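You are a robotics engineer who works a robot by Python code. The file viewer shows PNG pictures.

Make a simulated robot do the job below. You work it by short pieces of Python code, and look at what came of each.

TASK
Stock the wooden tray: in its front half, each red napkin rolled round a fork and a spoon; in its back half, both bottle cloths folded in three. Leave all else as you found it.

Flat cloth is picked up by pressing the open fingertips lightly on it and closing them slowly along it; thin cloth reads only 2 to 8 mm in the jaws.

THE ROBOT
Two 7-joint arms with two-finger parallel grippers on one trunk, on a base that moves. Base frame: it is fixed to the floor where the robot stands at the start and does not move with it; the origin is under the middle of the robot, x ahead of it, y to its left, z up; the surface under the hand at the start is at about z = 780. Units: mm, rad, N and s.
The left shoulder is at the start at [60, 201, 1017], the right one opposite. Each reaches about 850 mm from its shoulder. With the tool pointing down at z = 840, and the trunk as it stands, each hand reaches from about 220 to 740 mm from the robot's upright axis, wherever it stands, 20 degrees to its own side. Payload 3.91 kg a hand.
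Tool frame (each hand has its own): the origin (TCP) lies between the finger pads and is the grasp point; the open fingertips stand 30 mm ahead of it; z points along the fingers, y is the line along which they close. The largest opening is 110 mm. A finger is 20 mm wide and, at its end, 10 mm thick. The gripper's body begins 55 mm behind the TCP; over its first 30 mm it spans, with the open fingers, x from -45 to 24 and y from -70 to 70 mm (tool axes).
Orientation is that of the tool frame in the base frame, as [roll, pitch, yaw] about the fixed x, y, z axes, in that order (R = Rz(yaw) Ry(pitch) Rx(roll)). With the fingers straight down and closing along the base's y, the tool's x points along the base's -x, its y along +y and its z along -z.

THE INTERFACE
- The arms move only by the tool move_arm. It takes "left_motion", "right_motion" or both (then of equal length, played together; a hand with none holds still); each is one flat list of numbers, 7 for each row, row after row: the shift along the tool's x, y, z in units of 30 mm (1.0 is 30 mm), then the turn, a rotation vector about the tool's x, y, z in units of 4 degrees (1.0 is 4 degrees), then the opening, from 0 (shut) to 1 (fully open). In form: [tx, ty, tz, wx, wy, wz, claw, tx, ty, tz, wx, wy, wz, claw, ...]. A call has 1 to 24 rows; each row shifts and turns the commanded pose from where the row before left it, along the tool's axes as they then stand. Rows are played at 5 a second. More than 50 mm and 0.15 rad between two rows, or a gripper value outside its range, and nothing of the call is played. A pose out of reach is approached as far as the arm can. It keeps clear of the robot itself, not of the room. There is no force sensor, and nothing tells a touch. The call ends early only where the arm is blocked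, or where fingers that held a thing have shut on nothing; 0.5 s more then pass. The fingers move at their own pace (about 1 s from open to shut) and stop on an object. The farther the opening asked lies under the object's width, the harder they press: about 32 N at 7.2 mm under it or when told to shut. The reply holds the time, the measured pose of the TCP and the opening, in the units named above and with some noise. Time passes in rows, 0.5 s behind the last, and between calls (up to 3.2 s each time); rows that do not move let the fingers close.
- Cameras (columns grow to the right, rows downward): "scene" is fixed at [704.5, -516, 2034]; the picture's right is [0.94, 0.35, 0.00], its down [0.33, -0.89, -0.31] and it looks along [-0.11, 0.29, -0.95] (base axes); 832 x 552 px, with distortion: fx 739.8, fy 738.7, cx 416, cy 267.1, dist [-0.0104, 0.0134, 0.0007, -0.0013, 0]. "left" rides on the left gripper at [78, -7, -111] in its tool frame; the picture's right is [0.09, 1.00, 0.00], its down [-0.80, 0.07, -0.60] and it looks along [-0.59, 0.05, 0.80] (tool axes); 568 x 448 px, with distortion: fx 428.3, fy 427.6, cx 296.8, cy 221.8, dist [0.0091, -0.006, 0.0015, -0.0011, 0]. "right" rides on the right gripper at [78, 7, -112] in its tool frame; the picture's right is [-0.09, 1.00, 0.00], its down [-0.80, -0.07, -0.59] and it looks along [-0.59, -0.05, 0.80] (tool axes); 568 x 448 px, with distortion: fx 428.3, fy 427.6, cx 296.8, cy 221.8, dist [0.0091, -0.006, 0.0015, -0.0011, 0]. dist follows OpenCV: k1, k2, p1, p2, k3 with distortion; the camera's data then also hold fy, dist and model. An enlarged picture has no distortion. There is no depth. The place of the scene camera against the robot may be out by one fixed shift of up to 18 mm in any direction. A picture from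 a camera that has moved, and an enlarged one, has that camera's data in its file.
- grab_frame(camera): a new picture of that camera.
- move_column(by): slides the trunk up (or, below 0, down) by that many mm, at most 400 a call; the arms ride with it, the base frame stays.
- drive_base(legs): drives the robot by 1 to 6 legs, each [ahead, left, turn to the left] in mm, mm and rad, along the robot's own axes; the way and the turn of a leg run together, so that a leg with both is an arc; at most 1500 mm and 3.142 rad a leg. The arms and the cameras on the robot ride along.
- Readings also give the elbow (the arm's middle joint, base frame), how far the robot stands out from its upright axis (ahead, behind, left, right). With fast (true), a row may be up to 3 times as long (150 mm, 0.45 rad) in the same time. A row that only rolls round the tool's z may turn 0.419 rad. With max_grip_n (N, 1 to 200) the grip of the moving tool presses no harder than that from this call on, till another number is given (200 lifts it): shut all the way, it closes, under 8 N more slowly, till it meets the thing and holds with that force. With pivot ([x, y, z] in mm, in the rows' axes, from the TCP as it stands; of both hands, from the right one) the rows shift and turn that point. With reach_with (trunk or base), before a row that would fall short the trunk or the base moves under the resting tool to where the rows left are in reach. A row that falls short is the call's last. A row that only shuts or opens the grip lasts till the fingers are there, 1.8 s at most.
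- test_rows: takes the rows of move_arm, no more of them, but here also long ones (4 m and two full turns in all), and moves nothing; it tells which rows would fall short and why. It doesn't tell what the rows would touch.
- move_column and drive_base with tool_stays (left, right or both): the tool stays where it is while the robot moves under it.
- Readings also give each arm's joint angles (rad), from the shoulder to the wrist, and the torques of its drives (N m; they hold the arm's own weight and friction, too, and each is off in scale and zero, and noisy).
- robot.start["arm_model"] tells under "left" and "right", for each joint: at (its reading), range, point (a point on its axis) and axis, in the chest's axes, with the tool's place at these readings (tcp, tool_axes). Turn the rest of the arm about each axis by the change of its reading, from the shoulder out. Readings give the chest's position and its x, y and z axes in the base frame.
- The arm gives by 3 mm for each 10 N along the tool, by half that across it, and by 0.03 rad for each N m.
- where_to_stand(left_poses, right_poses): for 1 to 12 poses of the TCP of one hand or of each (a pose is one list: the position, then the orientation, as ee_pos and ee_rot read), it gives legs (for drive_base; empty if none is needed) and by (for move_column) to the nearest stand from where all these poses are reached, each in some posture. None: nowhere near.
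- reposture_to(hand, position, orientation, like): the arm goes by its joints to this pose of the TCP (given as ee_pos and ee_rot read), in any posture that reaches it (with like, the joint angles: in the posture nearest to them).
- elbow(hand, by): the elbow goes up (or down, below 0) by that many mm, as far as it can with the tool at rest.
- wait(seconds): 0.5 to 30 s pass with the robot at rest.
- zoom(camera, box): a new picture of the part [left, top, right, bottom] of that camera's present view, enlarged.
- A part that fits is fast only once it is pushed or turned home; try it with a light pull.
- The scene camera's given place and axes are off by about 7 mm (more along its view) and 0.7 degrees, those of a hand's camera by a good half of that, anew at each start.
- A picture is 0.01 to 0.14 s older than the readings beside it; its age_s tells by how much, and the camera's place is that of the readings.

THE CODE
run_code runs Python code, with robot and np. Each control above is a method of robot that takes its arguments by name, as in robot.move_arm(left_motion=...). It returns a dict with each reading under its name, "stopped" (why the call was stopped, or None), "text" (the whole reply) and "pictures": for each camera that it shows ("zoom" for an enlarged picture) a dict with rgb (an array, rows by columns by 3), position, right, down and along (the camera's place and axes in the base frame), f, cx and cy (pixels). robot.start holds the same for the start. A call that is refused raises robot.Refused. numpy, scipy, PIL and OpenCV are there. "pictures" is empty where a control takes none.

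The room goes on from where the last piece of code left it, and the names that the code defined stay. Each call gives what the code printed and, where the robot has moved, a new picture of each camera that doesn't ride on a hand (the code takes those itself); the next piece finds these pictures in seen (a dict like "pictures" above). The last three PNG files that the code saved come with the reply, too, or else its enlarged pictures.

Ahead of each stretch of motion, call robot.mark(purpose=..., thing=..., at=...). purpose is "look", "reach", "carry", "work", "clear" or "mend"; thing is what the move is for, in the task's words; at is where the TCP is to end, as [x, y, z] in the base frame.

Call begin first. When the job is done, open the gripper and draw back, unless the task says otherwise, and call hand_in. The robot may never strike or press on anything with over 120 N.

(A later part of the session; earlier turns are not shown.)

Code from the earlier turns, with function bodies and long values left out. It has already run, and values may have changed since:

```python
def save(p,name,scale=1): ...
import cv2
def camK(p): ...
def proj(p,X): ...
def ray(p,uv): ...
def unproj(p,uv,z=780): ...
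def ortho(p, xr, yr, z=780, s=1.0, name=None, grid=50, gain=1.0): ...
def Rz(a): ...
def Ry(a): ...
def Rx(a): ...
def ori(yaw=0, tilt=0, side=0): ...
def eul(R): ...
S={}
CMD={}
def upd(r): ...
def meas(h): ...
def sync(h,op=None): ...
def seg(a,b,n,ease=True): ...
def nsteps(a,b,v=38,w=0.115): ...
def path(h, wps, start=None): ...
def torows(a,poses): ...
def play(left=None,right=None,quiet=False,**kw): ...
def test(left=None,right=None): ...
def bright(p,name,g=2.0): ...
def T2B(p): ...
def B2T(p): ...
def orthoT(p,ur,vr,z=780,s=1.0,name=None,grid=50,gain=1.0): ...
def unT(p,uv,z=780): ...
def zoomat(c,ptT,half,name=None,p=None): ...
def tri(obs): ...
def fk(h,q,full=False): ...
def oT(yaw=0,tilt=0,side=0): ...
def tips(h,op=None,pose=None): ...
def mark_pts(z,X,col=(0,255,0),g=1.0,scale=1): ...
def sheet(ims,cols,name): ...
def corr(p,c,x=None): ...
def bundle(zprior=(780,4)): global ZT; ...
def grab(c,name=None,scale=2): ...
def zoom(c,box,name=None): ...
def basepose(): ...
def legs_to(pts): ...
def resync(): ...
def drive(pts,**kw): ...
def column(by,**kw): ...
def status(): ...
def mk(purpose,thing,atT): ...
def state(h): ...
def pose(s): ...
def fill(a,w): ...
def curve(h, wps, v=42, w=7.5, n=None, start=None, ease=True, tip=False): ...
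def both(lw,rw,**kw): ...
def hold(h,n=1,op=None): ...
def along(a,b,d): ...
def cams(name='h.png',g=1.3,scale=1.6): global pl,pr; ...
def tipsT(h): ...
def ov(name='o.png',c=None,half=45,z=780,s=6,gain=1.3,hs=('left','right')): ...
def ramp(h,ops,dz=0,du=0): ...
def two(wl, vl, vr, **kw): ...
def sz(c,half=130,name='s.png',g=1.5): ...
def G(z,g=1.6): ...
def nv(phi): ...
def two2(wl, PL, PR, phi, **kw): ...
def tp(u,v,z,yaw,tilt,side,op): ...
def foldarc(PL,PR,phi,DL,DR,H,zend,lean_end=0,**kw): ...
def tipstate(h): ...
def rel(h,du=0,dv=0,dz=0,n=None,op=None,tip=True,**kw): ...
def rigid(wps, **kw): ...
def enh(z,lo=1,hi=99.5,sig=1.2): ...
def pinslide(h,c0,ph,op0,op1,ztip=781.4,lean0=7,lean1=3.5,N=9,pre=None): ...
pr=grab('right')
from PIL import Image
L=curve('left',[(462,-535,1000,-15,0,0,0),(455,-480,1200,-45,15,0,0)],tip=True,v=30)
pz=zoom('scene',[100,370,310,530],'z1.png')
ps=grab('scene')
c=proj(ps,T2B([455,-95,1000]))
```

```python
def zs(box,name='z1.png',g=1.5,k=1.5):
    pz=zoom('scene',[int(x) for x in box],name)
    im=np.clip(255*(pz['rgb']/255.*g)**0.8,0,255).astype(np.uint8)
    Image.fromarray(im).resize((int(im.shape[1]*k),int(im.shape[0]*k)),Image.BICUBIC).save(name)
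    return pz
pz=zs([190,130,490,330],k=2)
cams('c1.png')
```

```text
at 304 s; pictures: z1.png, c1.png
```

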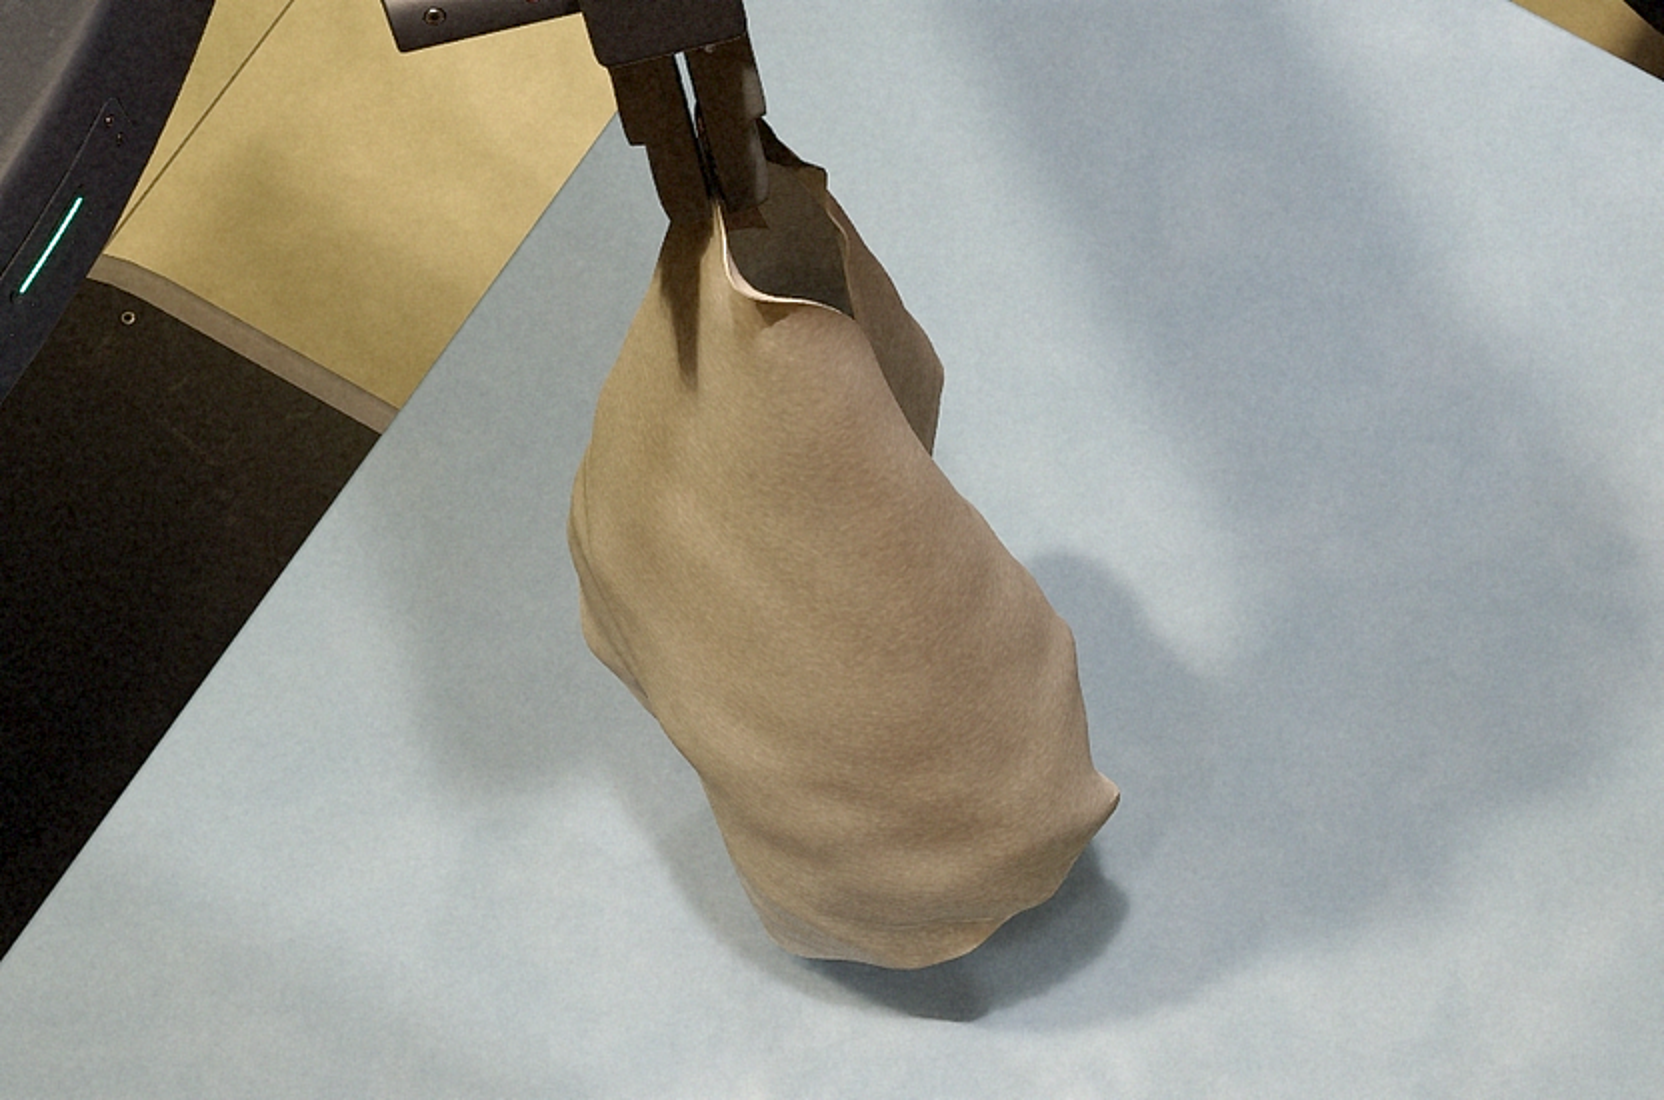

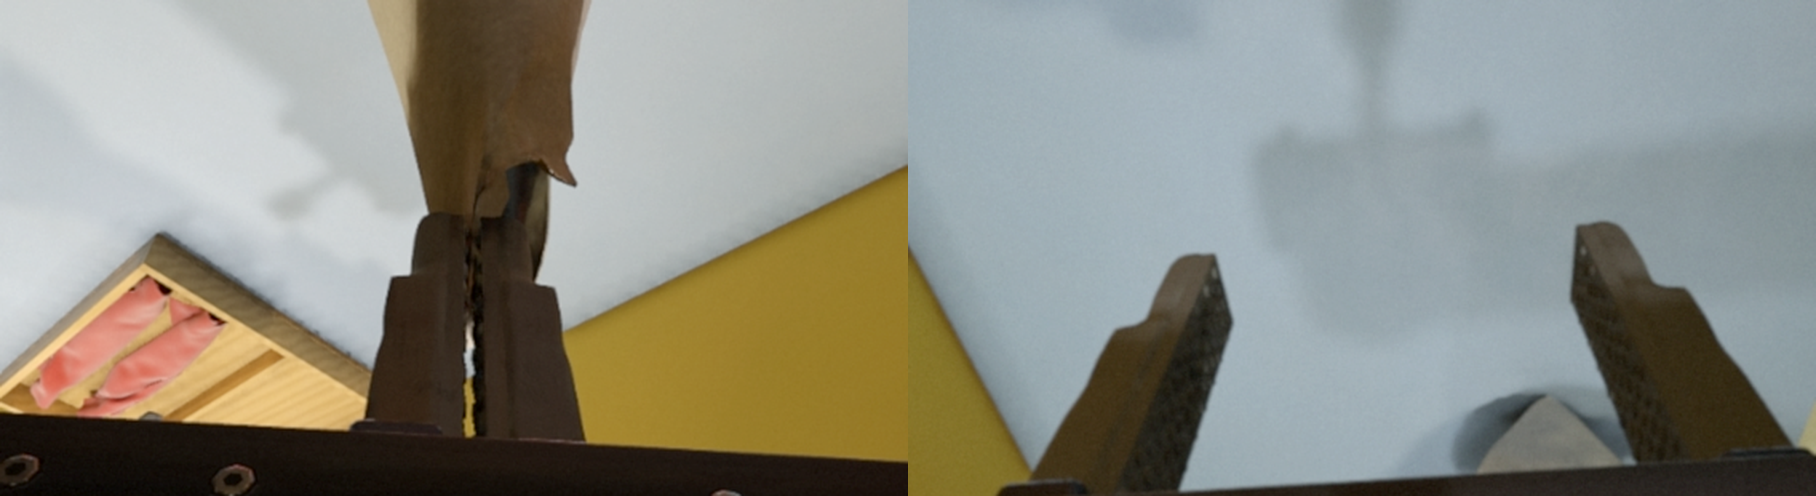

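```python
pz2=pz
pz1=robot.zoom(camera='scene',box=[100,370,310,530])['pictures']['zoom']
def ray(p,uv):
    d=np.array(p['along'])+np.array(p['right'])*(uv[0]-p['cx'])/p['f']+np.array(p['down'])*(uv[1]-p['cy'])/p['f']
    return np.array(p['position'],float),d/np.linalg.norm(d)
pz1=zoom('scene',[100,370,310,530],'tmp.png')
print(pz1.keys(), pz2.keys())
sh=np.array([447.4-450.4,-86.8+473.8,0])
def rayT(p,uv):
    a=np.array(unT(p,uv,780)).ravel(); b=np.array(unT(p,uv,1200)).ravel()
    a=np.r_[a[:2],780]; b=np.r_[b[:2],1200]; return a,(b-a)/np.linalg.norm(b-a)
def triT(rays):
    A=np.zeros((3,3));b=np.zeros(3)
    for o,d in rays: M=np.eye(3)-np.outer(d,d); A+=M; b+=M@o
    x=np.linalg.solve(A,b); return x,[float(np.linalg.norm(np.cross(x-o,d))) for o,d in rays]
for nm,a,b in [('grip',(225,352),(716,205)),('point',(904,570),(1119,795)),('bump',(775,403),(1070,630)),('e',(540,375),(855,320)),('b',(370,277),(826,170)),('lobe',(700,175),(943,375))]:
    o,d=rayT(pz1,np.array(a)/1.5); r2=rayT(pz2,np.array(b)/2)
    print(nm,*triT([(o+sh,d),r2]))
pr=grab('right')
print('bottom tip on table', unT(pr,((1547-908)/1.6,396/1.6),780), unT(pr,((1547-908)/1.6,396/1.6),800))
print('c in view 1', unT(pz1,np.array((645,395))/1.5,780), unT(pz1,np.array((645,395))/1.5,880))
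```

```text
dict_keys(['position', 'right', 'down', 'along', 'f', 'cx', 'cy', 'age_s', 'rgb', 'raw', 'cam']) dict_keys(['position', 'right', 'down', 'along', 'f', 'cx', 'cy', 'age_s', 'rgb', 'raw', 'cam'])
Traceback (most recent call last):
  File "code87", line 17, in <module>
    o,d=rayT(pz1,np.array(a)/1.5); r2=rayT(pz2,np.array(b)/2)
        ~~~~^^^^^^^^^^^^^^^^^^^^^
  File "code87", line 10, in rayT
    a=np.array(unT(p,uv,780)).ravel(); b=np.array(unT(p,uv,1200)).ravel()
               ~~~^^^^^^^^^^
  File "code8", line 10, in unT
    def unT(p,uv,z=780): return B2T(unproj(p,uv,z))
                                    ~~~~~~^^^^^^^^
  File "code2", line 26, in unproj
    C,D=ray(p,uv); t=(z-C[2])/D[:,2]
                              ~^^^^^
IndexError: too many indices for array: array is 1-dimensional, but 2 were indexed
at 306 s; pictures: tmp.png
```

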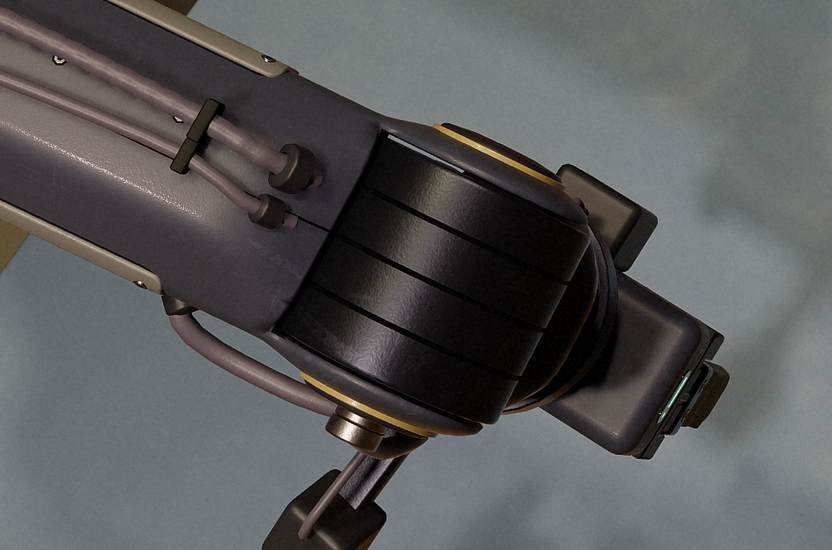

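```python
import linecache
def ray(p,uv):
    K,d,R,C=camK(p); uv=np.atleast_2d(np.array(uv,float))
    n=cv2.undistortPoints(uv.reshape(-1,1,2),K,d).reshape(-1,2)
    D=np.c_[n,np.ones(len(n))]@np.linalg.inv(R).T
    return C,D/np.linalg.norm(D,axis=1)[:,None]
shf=np.array([447.4-450.4,-86.8+473.8,0])
for nm,a,b in [('grip',(225,352),(716,205)),('point',(904,570),(1119,795)),('bump',(775,403),(1070,630)),('e',(540,375),(855,320)),('b',(370,277),(826,170)),('lobe',(700,175),(943,375))]:
    o_,d_=rayT(pz1,np.array(a)/1.5); r2_=rayT(pz2,np.array(b)/2)
    x_,e_=triT([(o_+shf,d_),r2_]); print(nm,x_.round(),np.round(e_,1))
pr=grab('right')
print('bottom tip on table', unT(pr,((1547-908)/1.6,396/1.6),780), unT(pr,((1547-908)/1.6,396/1.6),800))
print('c in view 1', unT(pz1,np.array((645,395))/1.5,780)+shf, unT(pz1,np.array((645,395))/1.5,880)+shf)
import re
names=set()
for i in range(1,78):
    for l in linecache.getlines('code%d'%i):
        m=re.match(r'def (\w+)',l)
        if m: names.add(m.group(1))
print(sorted(names)); print([n for n in names if not callable(globals().get(n))])
```

```text
grip [ 457.  -97. 1207.] [0.9 0.9]
point [543. -83. 869.] [1.7 1.7]
bump [506. -61. 926.] [11. 11.]
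e [ 479.  -75. 1114.] [8.9 8.9]
b [ 467.  -70. 1188.] [0.7 0.7]
lobe [445. -18. 944.] [1.7 1.7]
bottom tip on table [[ 464.5912827  -157.21542369  780.        ]] [[ 469.38433128 -174.33787935  800.        ]]
c in view 1 [[421.0058361  -87.96229948 780.        ]] [[448.53596847 -80.99686702 880.        ]]
['B2T', 'G', 'Rx', 'Ry', 'Rz', 'T2B', 'along', 'basepose', 'both', 'bright', 'bundle', 'camK', 'cams', 'column', 'corr', 'curve', 'drive', 'enh', 'eul', 'fill', 'fk', 'foldarc', 'grab', 'hold', 'legs_to', 'mark_pts', 'meas', 'mk', 'nsteps', 'nv', 'oT', 'ori', 'ortho', 'orthoT', 'ov', 'path', 'pinslide', 'play', 'pose', 'proj', 'ramp', 'ray', 'rel', 'resync', 'rigid', 'save', 'seg', 'sheet', 'state', 'status', 'sync', 'sz', 'test', 'tips', 'tipsT', 'tipstate', 'torows', 'tp', 'tri', 'two', 'two2', 'unT', 'unproj', 'upd', 'zoom', 'zoomat']
[]
at 306 s; pictures: none, as the robot has not moved
```

```python
print(S["left joints allow a turn about the tool's z of"], S["right joints allow a turn about the tool's z of"])
L=curve('left',[(455,-90,1285,-125,10,0,0)],tip=True,n=14)
R=curve('right',[(460,-325,1000,90,58,0,50)],n=14)
test(left=L,right=R)
print(robot.test_rows(left_motion=torows(CMD['left'],L),right_motion=torows(CMD['right'],R))['text'][:600])
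```

```text
[2.967, -3.316] [5.061, -1.745]
every row is in reach
at 306 s; pictures: scene
```

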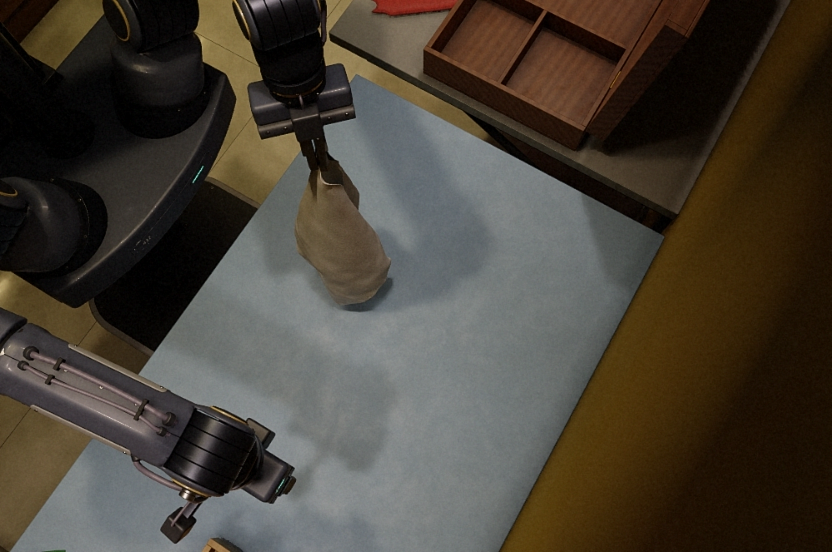

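```python
mk('reach','cream bottle cloth',(460,-325,1000))
play(left=L,right=R)
def rv(h='right',name='r.png',k=2.5,g=0.75,flip=True):
    p=grab(h); im=np.clip(255*(p['rgb']/255.)**g,0,255).astype(np.uint8)
    I=Image.fromarray(im).resize((int(im.shape[1]*k),int(im.shape[0]*k)),Image.BICUBIC)
    if flip: I=I.rotate(180)
    I.save(name); return p
def rp(x,y,k=2.5,flip=True):
    return np.array([(568*k-x)/k-.5,(448*k-y)/k-.5]) if flip else np.array([x/k-.5,y/k-.5])
pr1=rv()
pz3=zs([180,90,480,290],k=2)
```

```text
left T [ 457.7  -87.2 1314.4] err [-0.3 -1.4 -0.1] rot err [-0.  -0.   0.1] open 1.9 q [-0.25, 0.54, 0.47, 0.9, -0.36, 1.95, -1.58]
right T [ 459.7 -325.7 1000. ] err [-0.3 -0.7  0. ] rot err [-0.  0.  0.] open 50.1 q [0.66, 0.7, 0.5, 1.76, 0.41, 0.95, -2.08]
at 310 s; pictures: scene, r.png, z1.png
```

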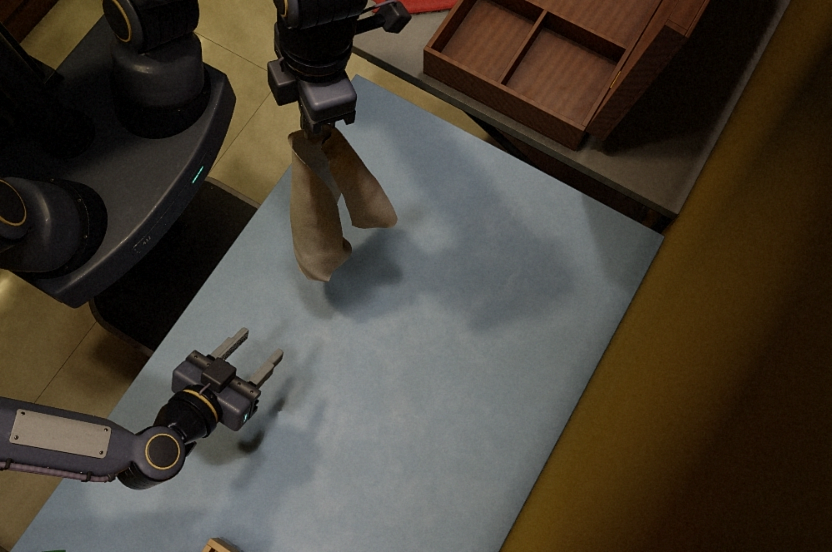

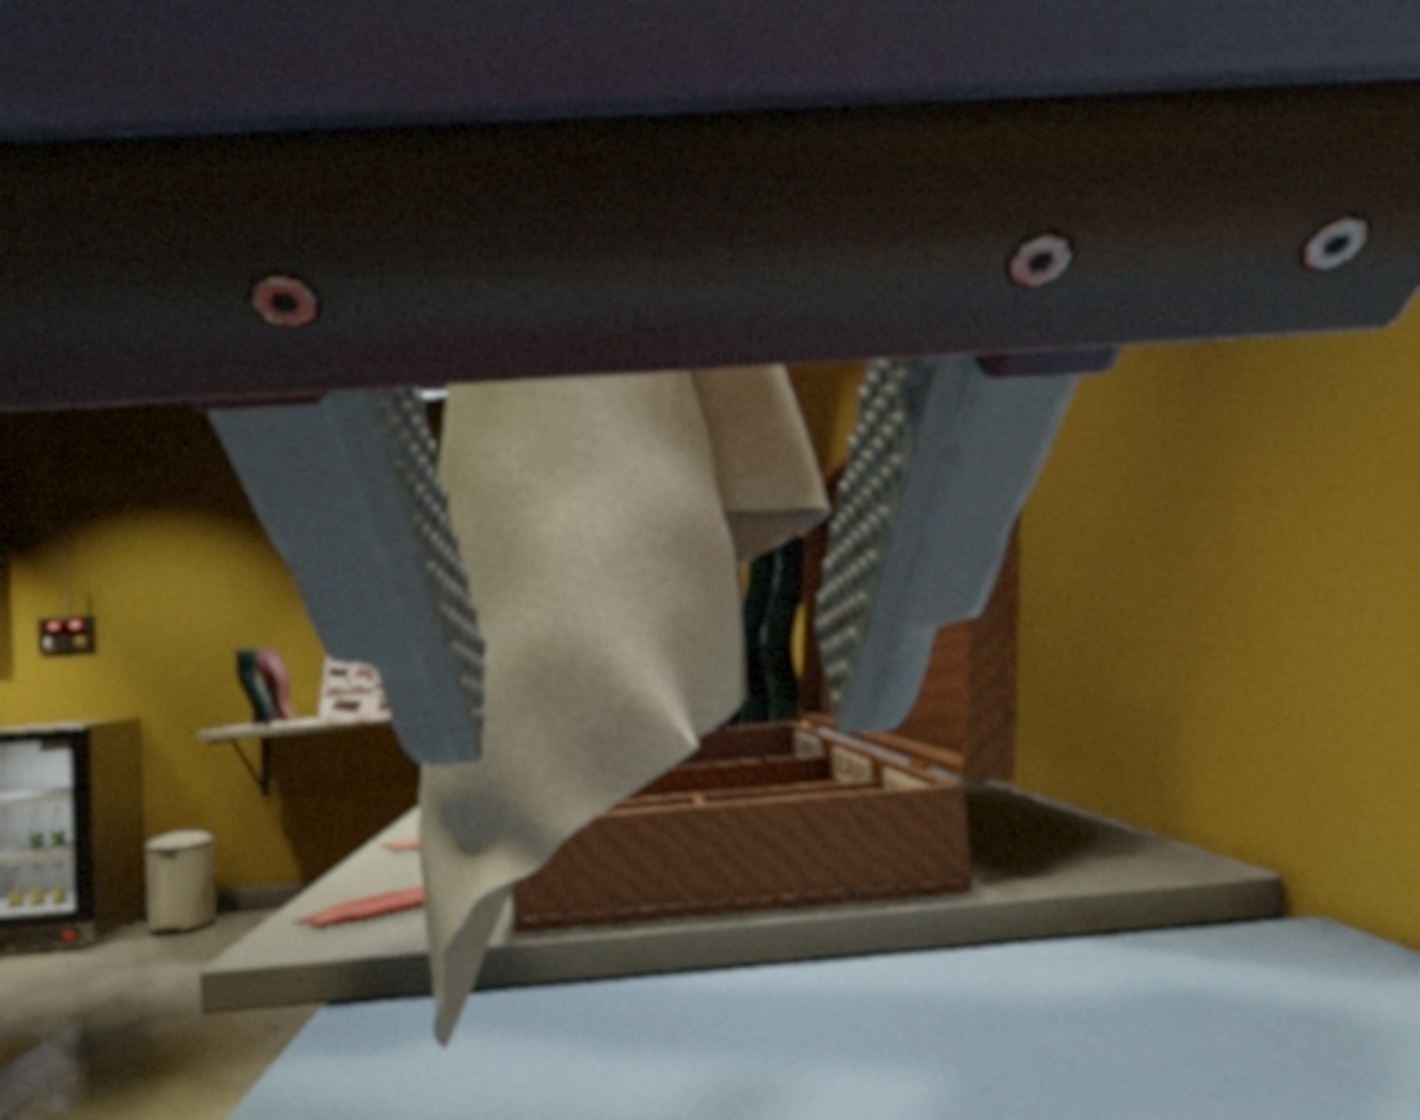

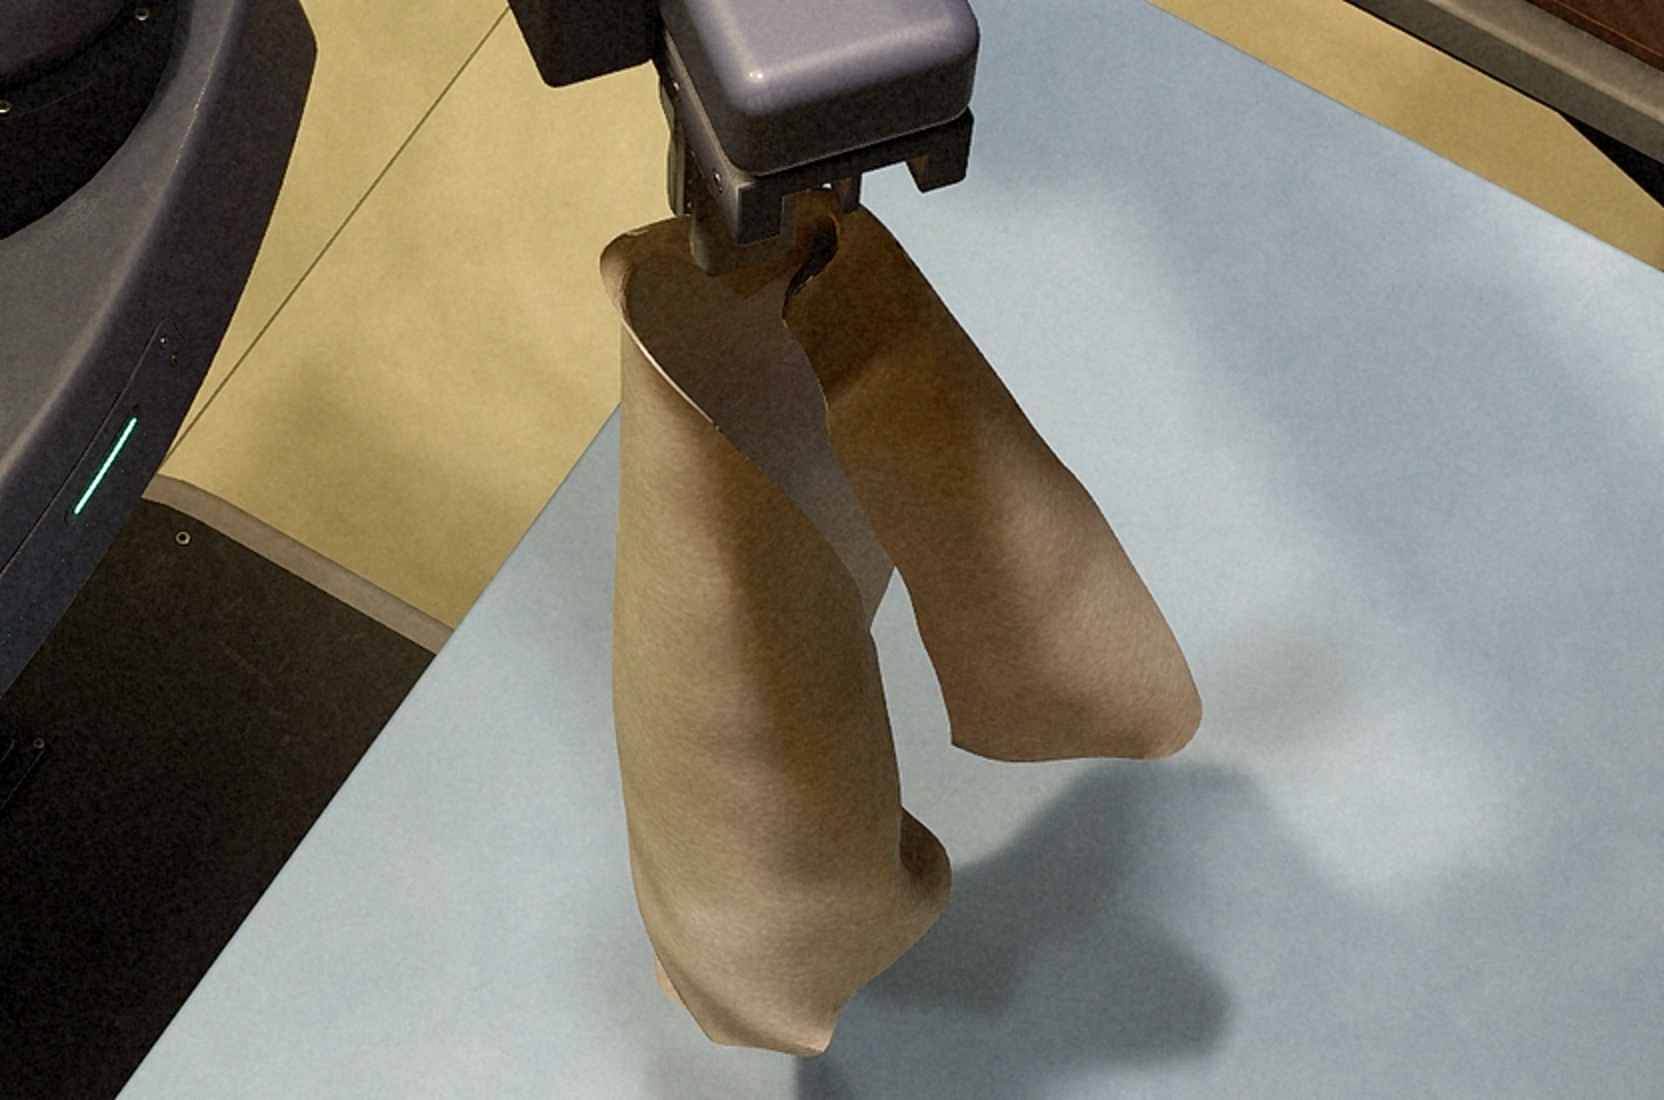

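```python
def tr2(a,b,pa=None,pb=None):
    x_,e_=triT([rayT(pa,np.array(a)/2),rayT(pb,rp(*b))]); return x_.round(),np.round(e_,1)
for nm,a,b in [('lobeB',(1200,715),(828,512)),('cornerB',(952,744),(738,565)),('point',(825,1050),(697,745)),('bottom',(662,990),(443,1045)),('bump',(950,880),(742,700))]:
    print(nm,*tr2(a,b,pz3,pr1))
for z in (1060,1040,1020,1000,980):
    x=unT(pz3,np.array((952,744))/2,z)[0]; q=proj(pr1,T2B(x))[0]; print(z,x.round(),(568*2.5-(q[0]+.5)*2.5).round(),(448*2.5-(q[1]+.5)*2.5).round())
pr2=rv(name='r2.png'); pz4=zs([180,90,480,290],k=2)
pzr=zoom('right',[210,150,400,330],'zr.png'); Image.fromarray(pzr['rgb']).rotate(180).resize((pzr['rgb'].shape[1]*2,pzr['rgb'].shape[0]*2)).save('zr.png')
```

```text
lobeB [ 538.  -51. 1038.] [1.3 1.3]
cornerB [ 489.  -89. 1019.] [7.1 7.1]
point [ 478. -165.  962.] [6.2 6.2]
bottom [ 406. -161.  887.] [6.8 6.8]
bump [ 491. -108.  972.] [0.8 0.8]
1060 [ 493.  -99. 1060.] 725.0 439.0
1040 [ 488.  -93. 1040.] 711.0 500.0
1020 [ 482.  -88. 1020.] 698.0 560.0
1000 [ 476.  -82. 1000.] 684.0 619.0
980 [471. -76. 980.] 672.0 677.0
at 313 s; pictures: r2.png, z1.png, zr.png
```

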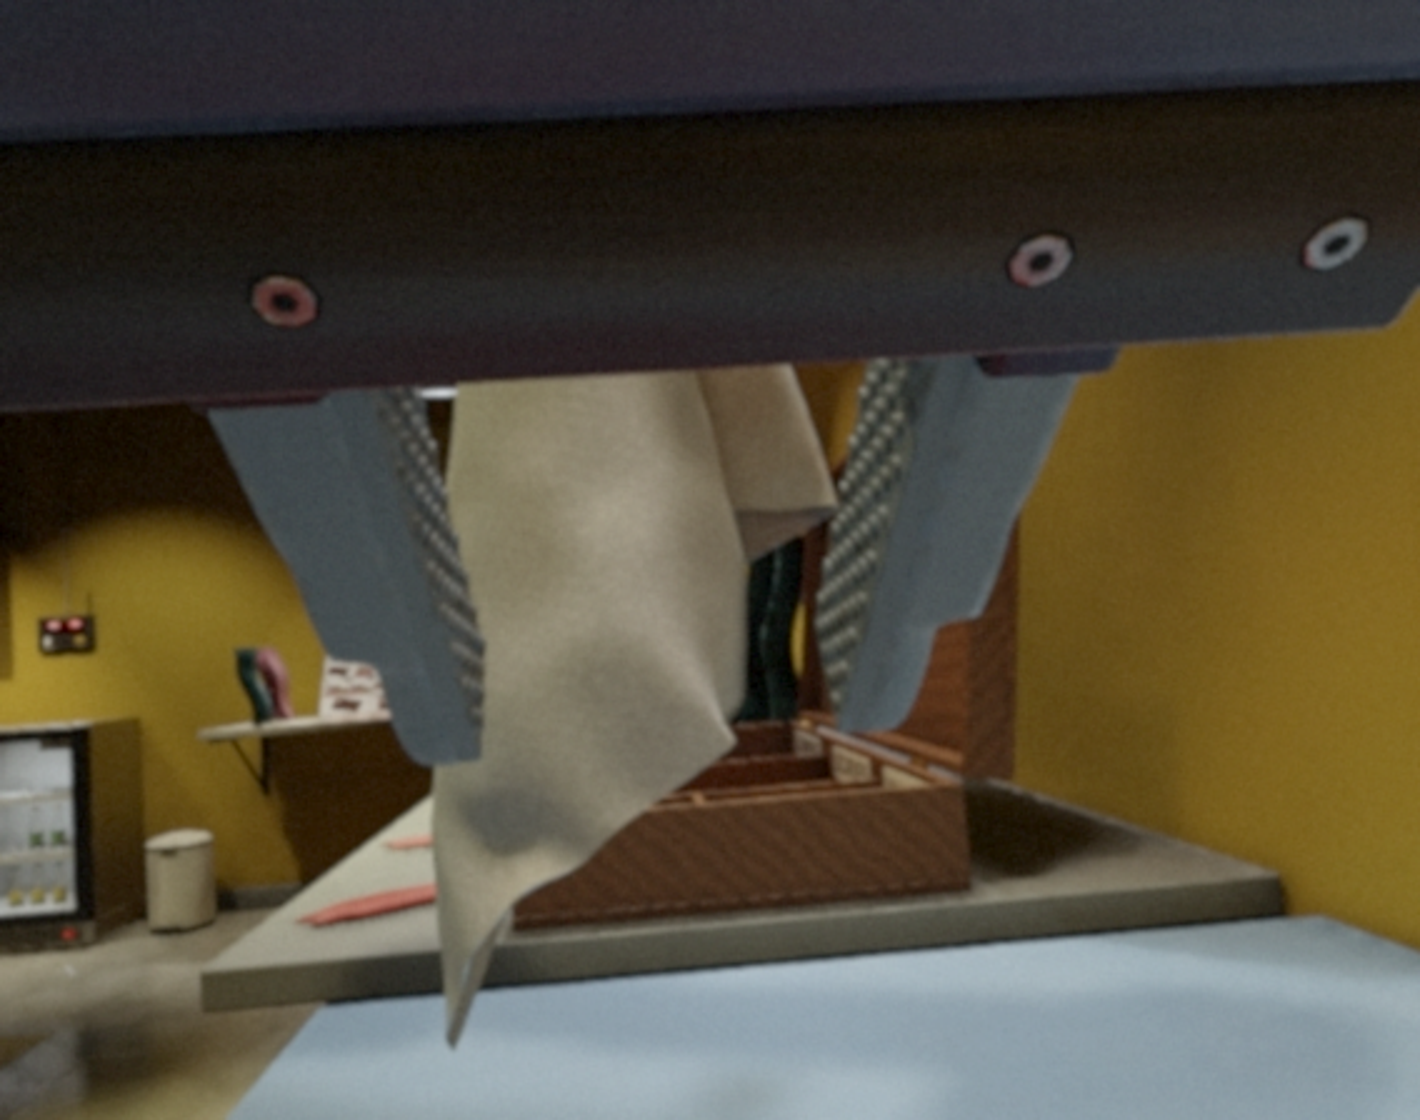

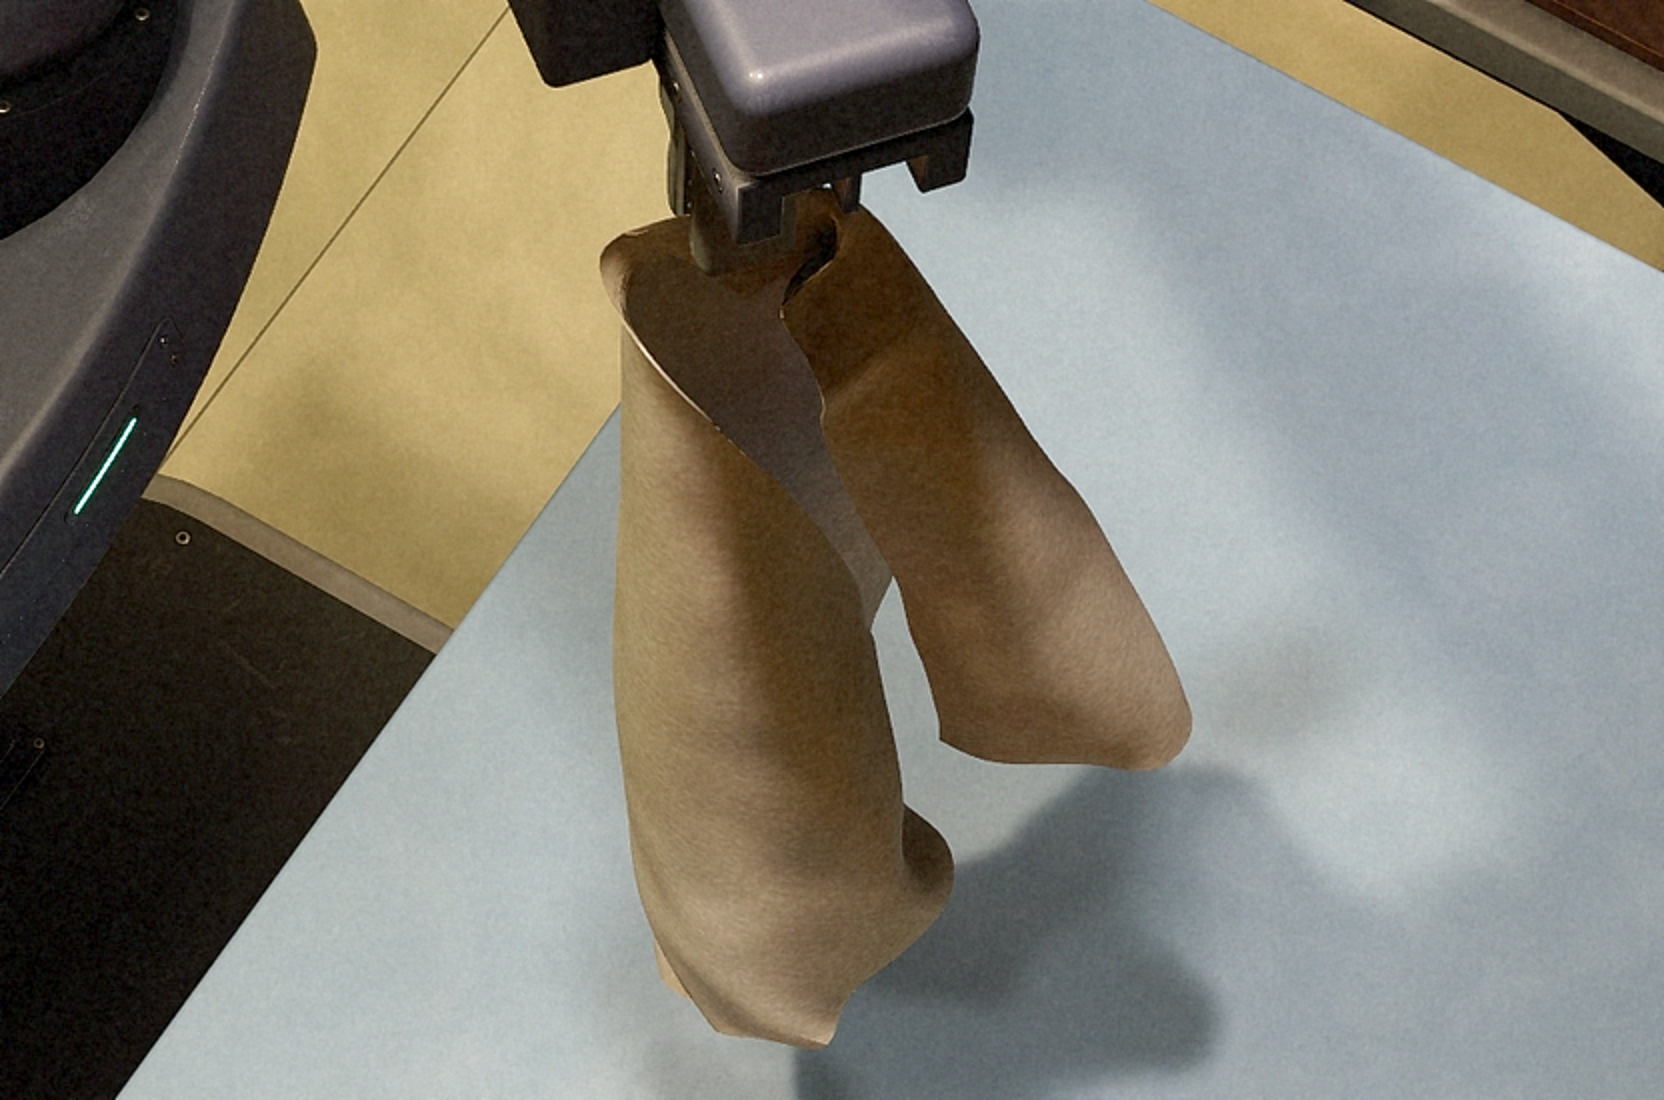

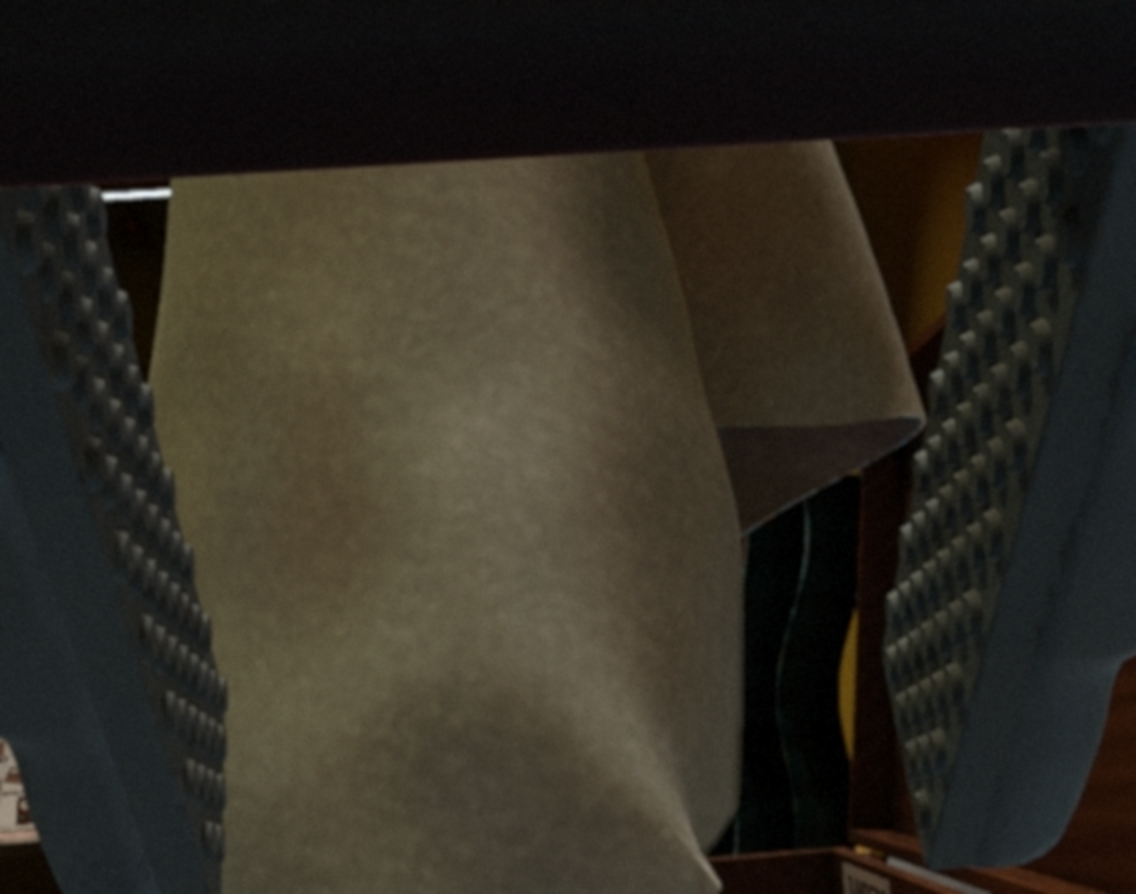

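```python
status(); print(basepose(), S['chest position'], S['trunk travel left (down, up)'])
am=robot.start['arm_model']
print({k:(v if k!='joints' else None) for k,v in am['left'].items()} if isinstance(am['left'],dict) else am['left'])
ims=[]
for i in range(4):
    p=zoom('scene',[270,120,420,295],'tmp.png'); ims.append(Image.fromarray(np.clip(255*(p['rgb']/255.*1.5)**0.8,0,255).astype(np.uint8))); print(p.get('age_s'))
sheet(ims,2,'z1.png')
```

```text
left T [ 457.7  -87.2 1314.4] err [-0.3 -1.4 -0.1] rot err [-0.  -0.   0.1] open 1.9 q [-0.25, 0.54, 0.47, 0.9, -0.36, 1.95, -1.58]
right T [ 459.7 -325.7 1000. ] err [-0.3 -0.7  0. ] rot err [-0.  0.  0.] open 50.1 q [0.66, 0.7, 0.5, 1.76, 0.41, 0.95, -2.08]
[  -2.87603931 -173.11565036    0.2889006 ] [-28.0, -171.4, 1114.9] [-559.0, 31.0]
{'at': [-0.42185, 0.72344, -0.01658, 1.38963, -0.33406, 1.19154, 0.55973], 'range': [[-2.25147, 2.25147], [-1.46608, 2.05949], [-2.56563, 2.56563], [0.03491, 2.6529], [-2.86234, 2.86234], [-2.00713, 2.00713], [-3.00197, 3.00197]], 'point': [[58.4, 146.8, -151.0], [58.2, 202.1, 0.2], [119.3, 202.4, 81.1], [261.8, 203.1, 269.9], [340.6, 153.9, 233.2], [507.9, 49.4, 155.2], [508.1, 49.3, 85.2]], 'axis': [[-0.0017, 0.3436, 0.9391], [0.41, 0.8568, -0.3127], [-0.6026, -0.0029, -0.7981], [0.3987, 0.8652, -0.3042], [-0.7886, 0.4927, 0.3679], [0.5301, 0.8479, 0.0008], [-0.0027, 0.0007, 1.0]], 'slides': [False, False, False, False, False, False, False], 'tcp': [508.4, 49.2, -49.8], 'tool_axes': [[-1.0, -0.001, -0.0027], [-0.001, 1.0, -0.0007], [0.0027, -0.0007, -1.0]]}
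0.094
0.094
0.094
0.094
at 313 s; pictures: tmp.png, z1.png
```

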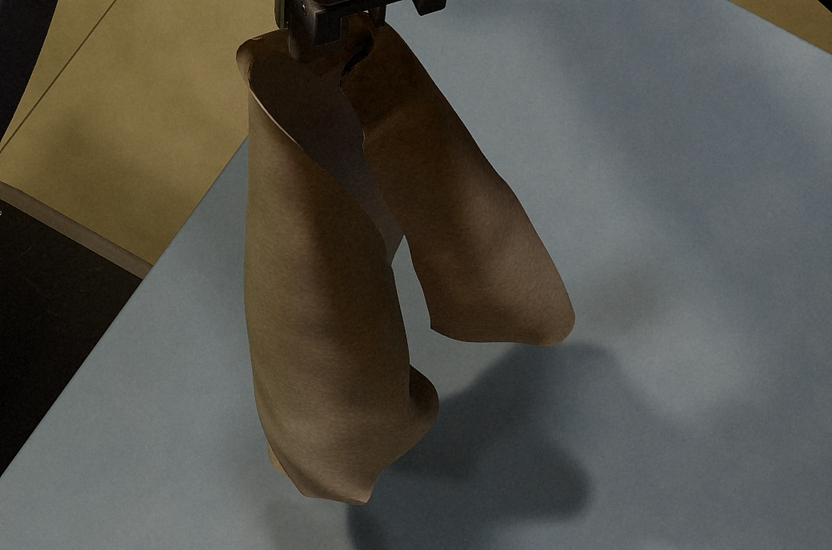

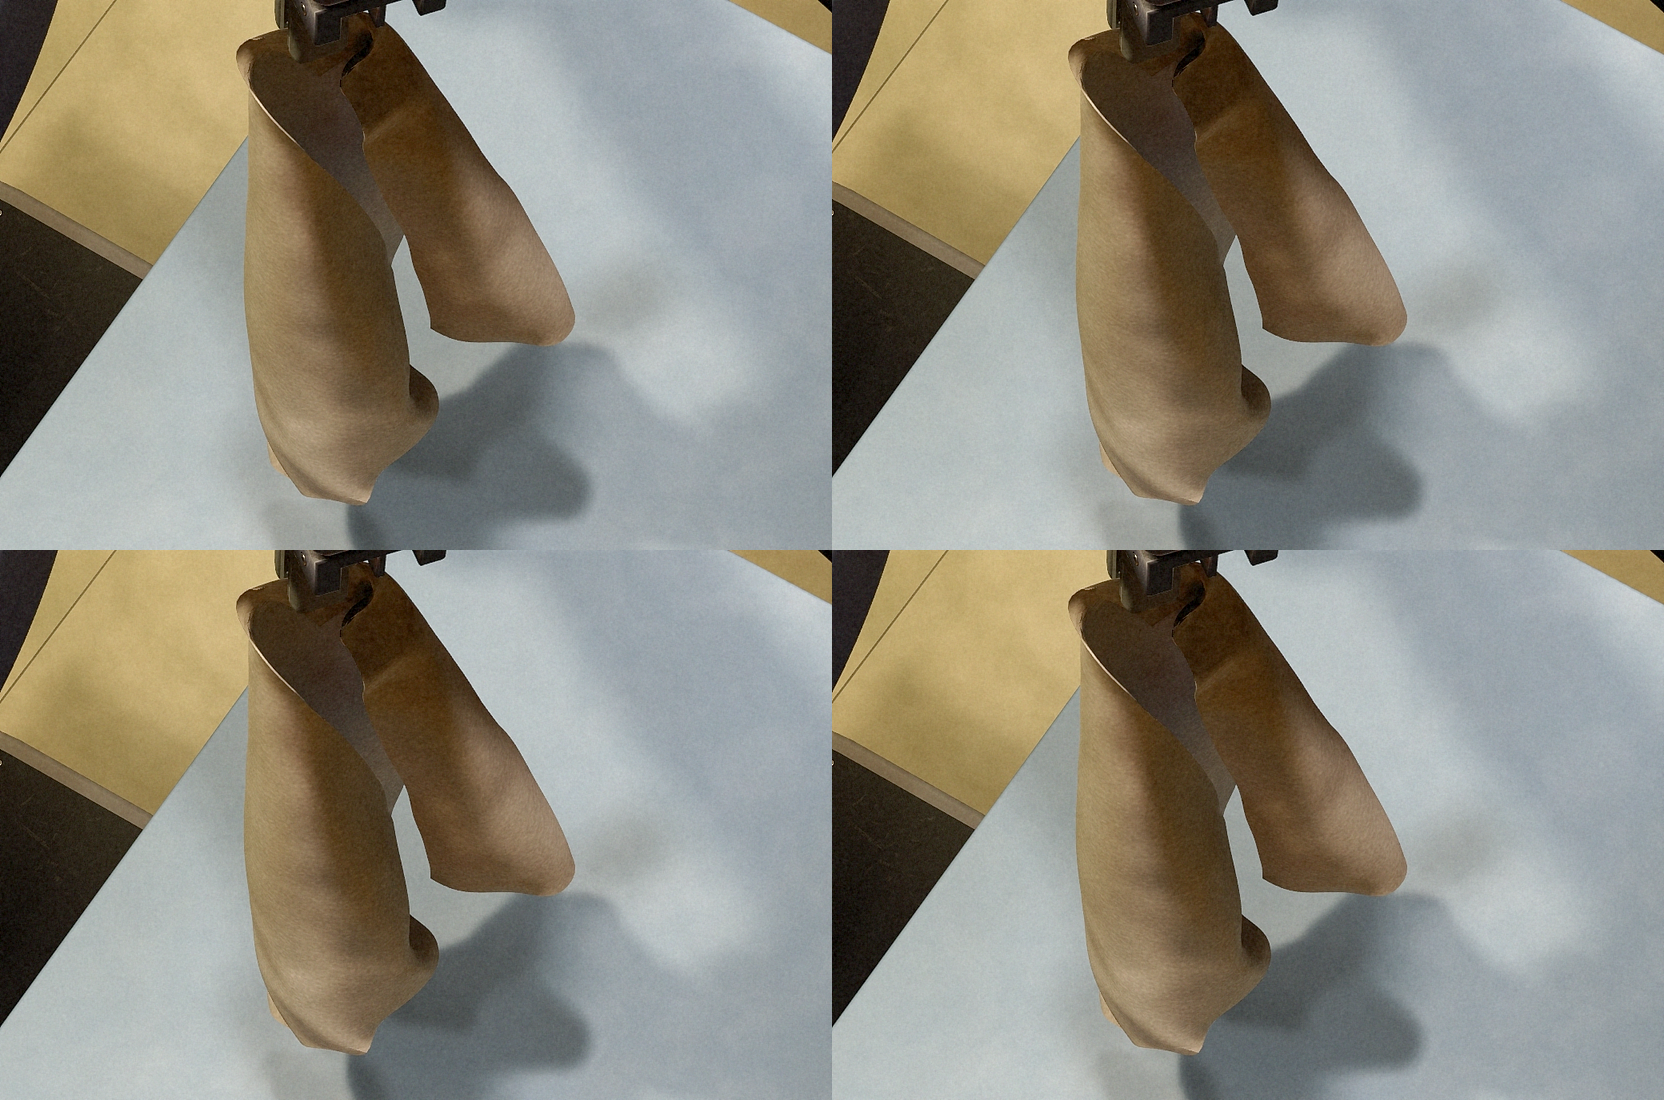

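```python
L=curve('left',[(510,-190,1225,-150,5,0,0),(515,-195,1185,-158,3,0,0),(485,-85,1120,-158,0,5,0),(445,60,950,-158,0,15,0),(412,185,822,-158,0,22,0)],tip=True,v=32)
R=curve('right',[(420,-430,1010,92,15,-15,40)],n=8)
print(len(L)); Rr_=R+[R[-1]]*(len(L)-len(R))
print(test(left=L[:24],right=Rr_[:24]))
print(robot.test_rows(left_motion=torows(CMD['left'],L[::2][1:]+[L[-1]]))['text'])
```

```text
24
every row is in reach
every row is in reach
at 313 s; pictures: scene
```

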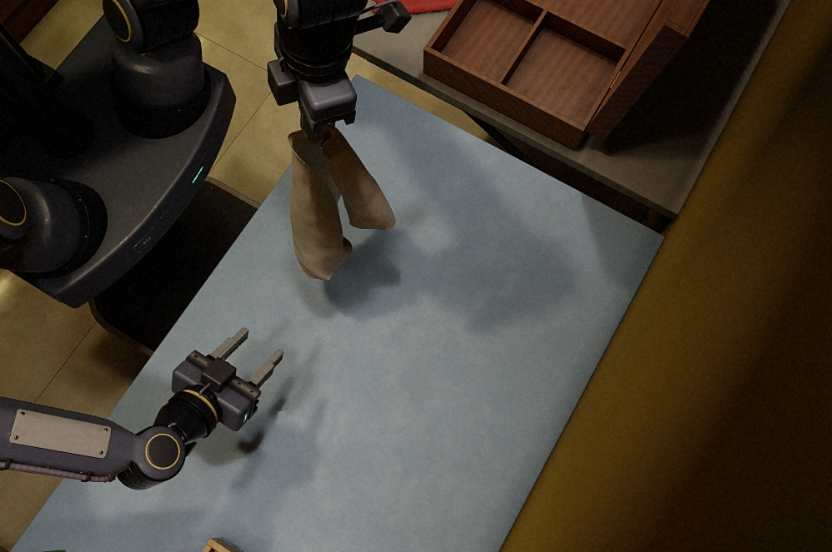

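```python
mk('work','cream bottle cloth',(409,196,850))
play(left=L,right=R)
ps=grab('scene')
orthoT(ps,(250,750),(-350,280),z=785,s=2.2,grid=50,gain=1.5,name='o.png')
c=proj(ps,T2B([460,0,790]))[0]
pz=zs([c[0]-165,c[1]-110,c[0]+165,c[1]+110],k=2)
```

```text
left T [408.  195.1 849.8] err [ 0.3 -0.3 -0. ] rot err [ 0.3 -0.1  0.3] open 1.9 q [1.18, 0.84, 0.74, 1.8, -0.75, 0.67, -2.85]
right T [ 419.8 -429.6 1010.5] err [-0.2  0.4  0.5] rot err [ 0.3 -0.1  0.2] open 40.1 q [0.44, 0.25, 0.22, 2.06, -0.12, 0.58, -1.75]
at 319 s; pictures: scene, o.png, z1.png
```

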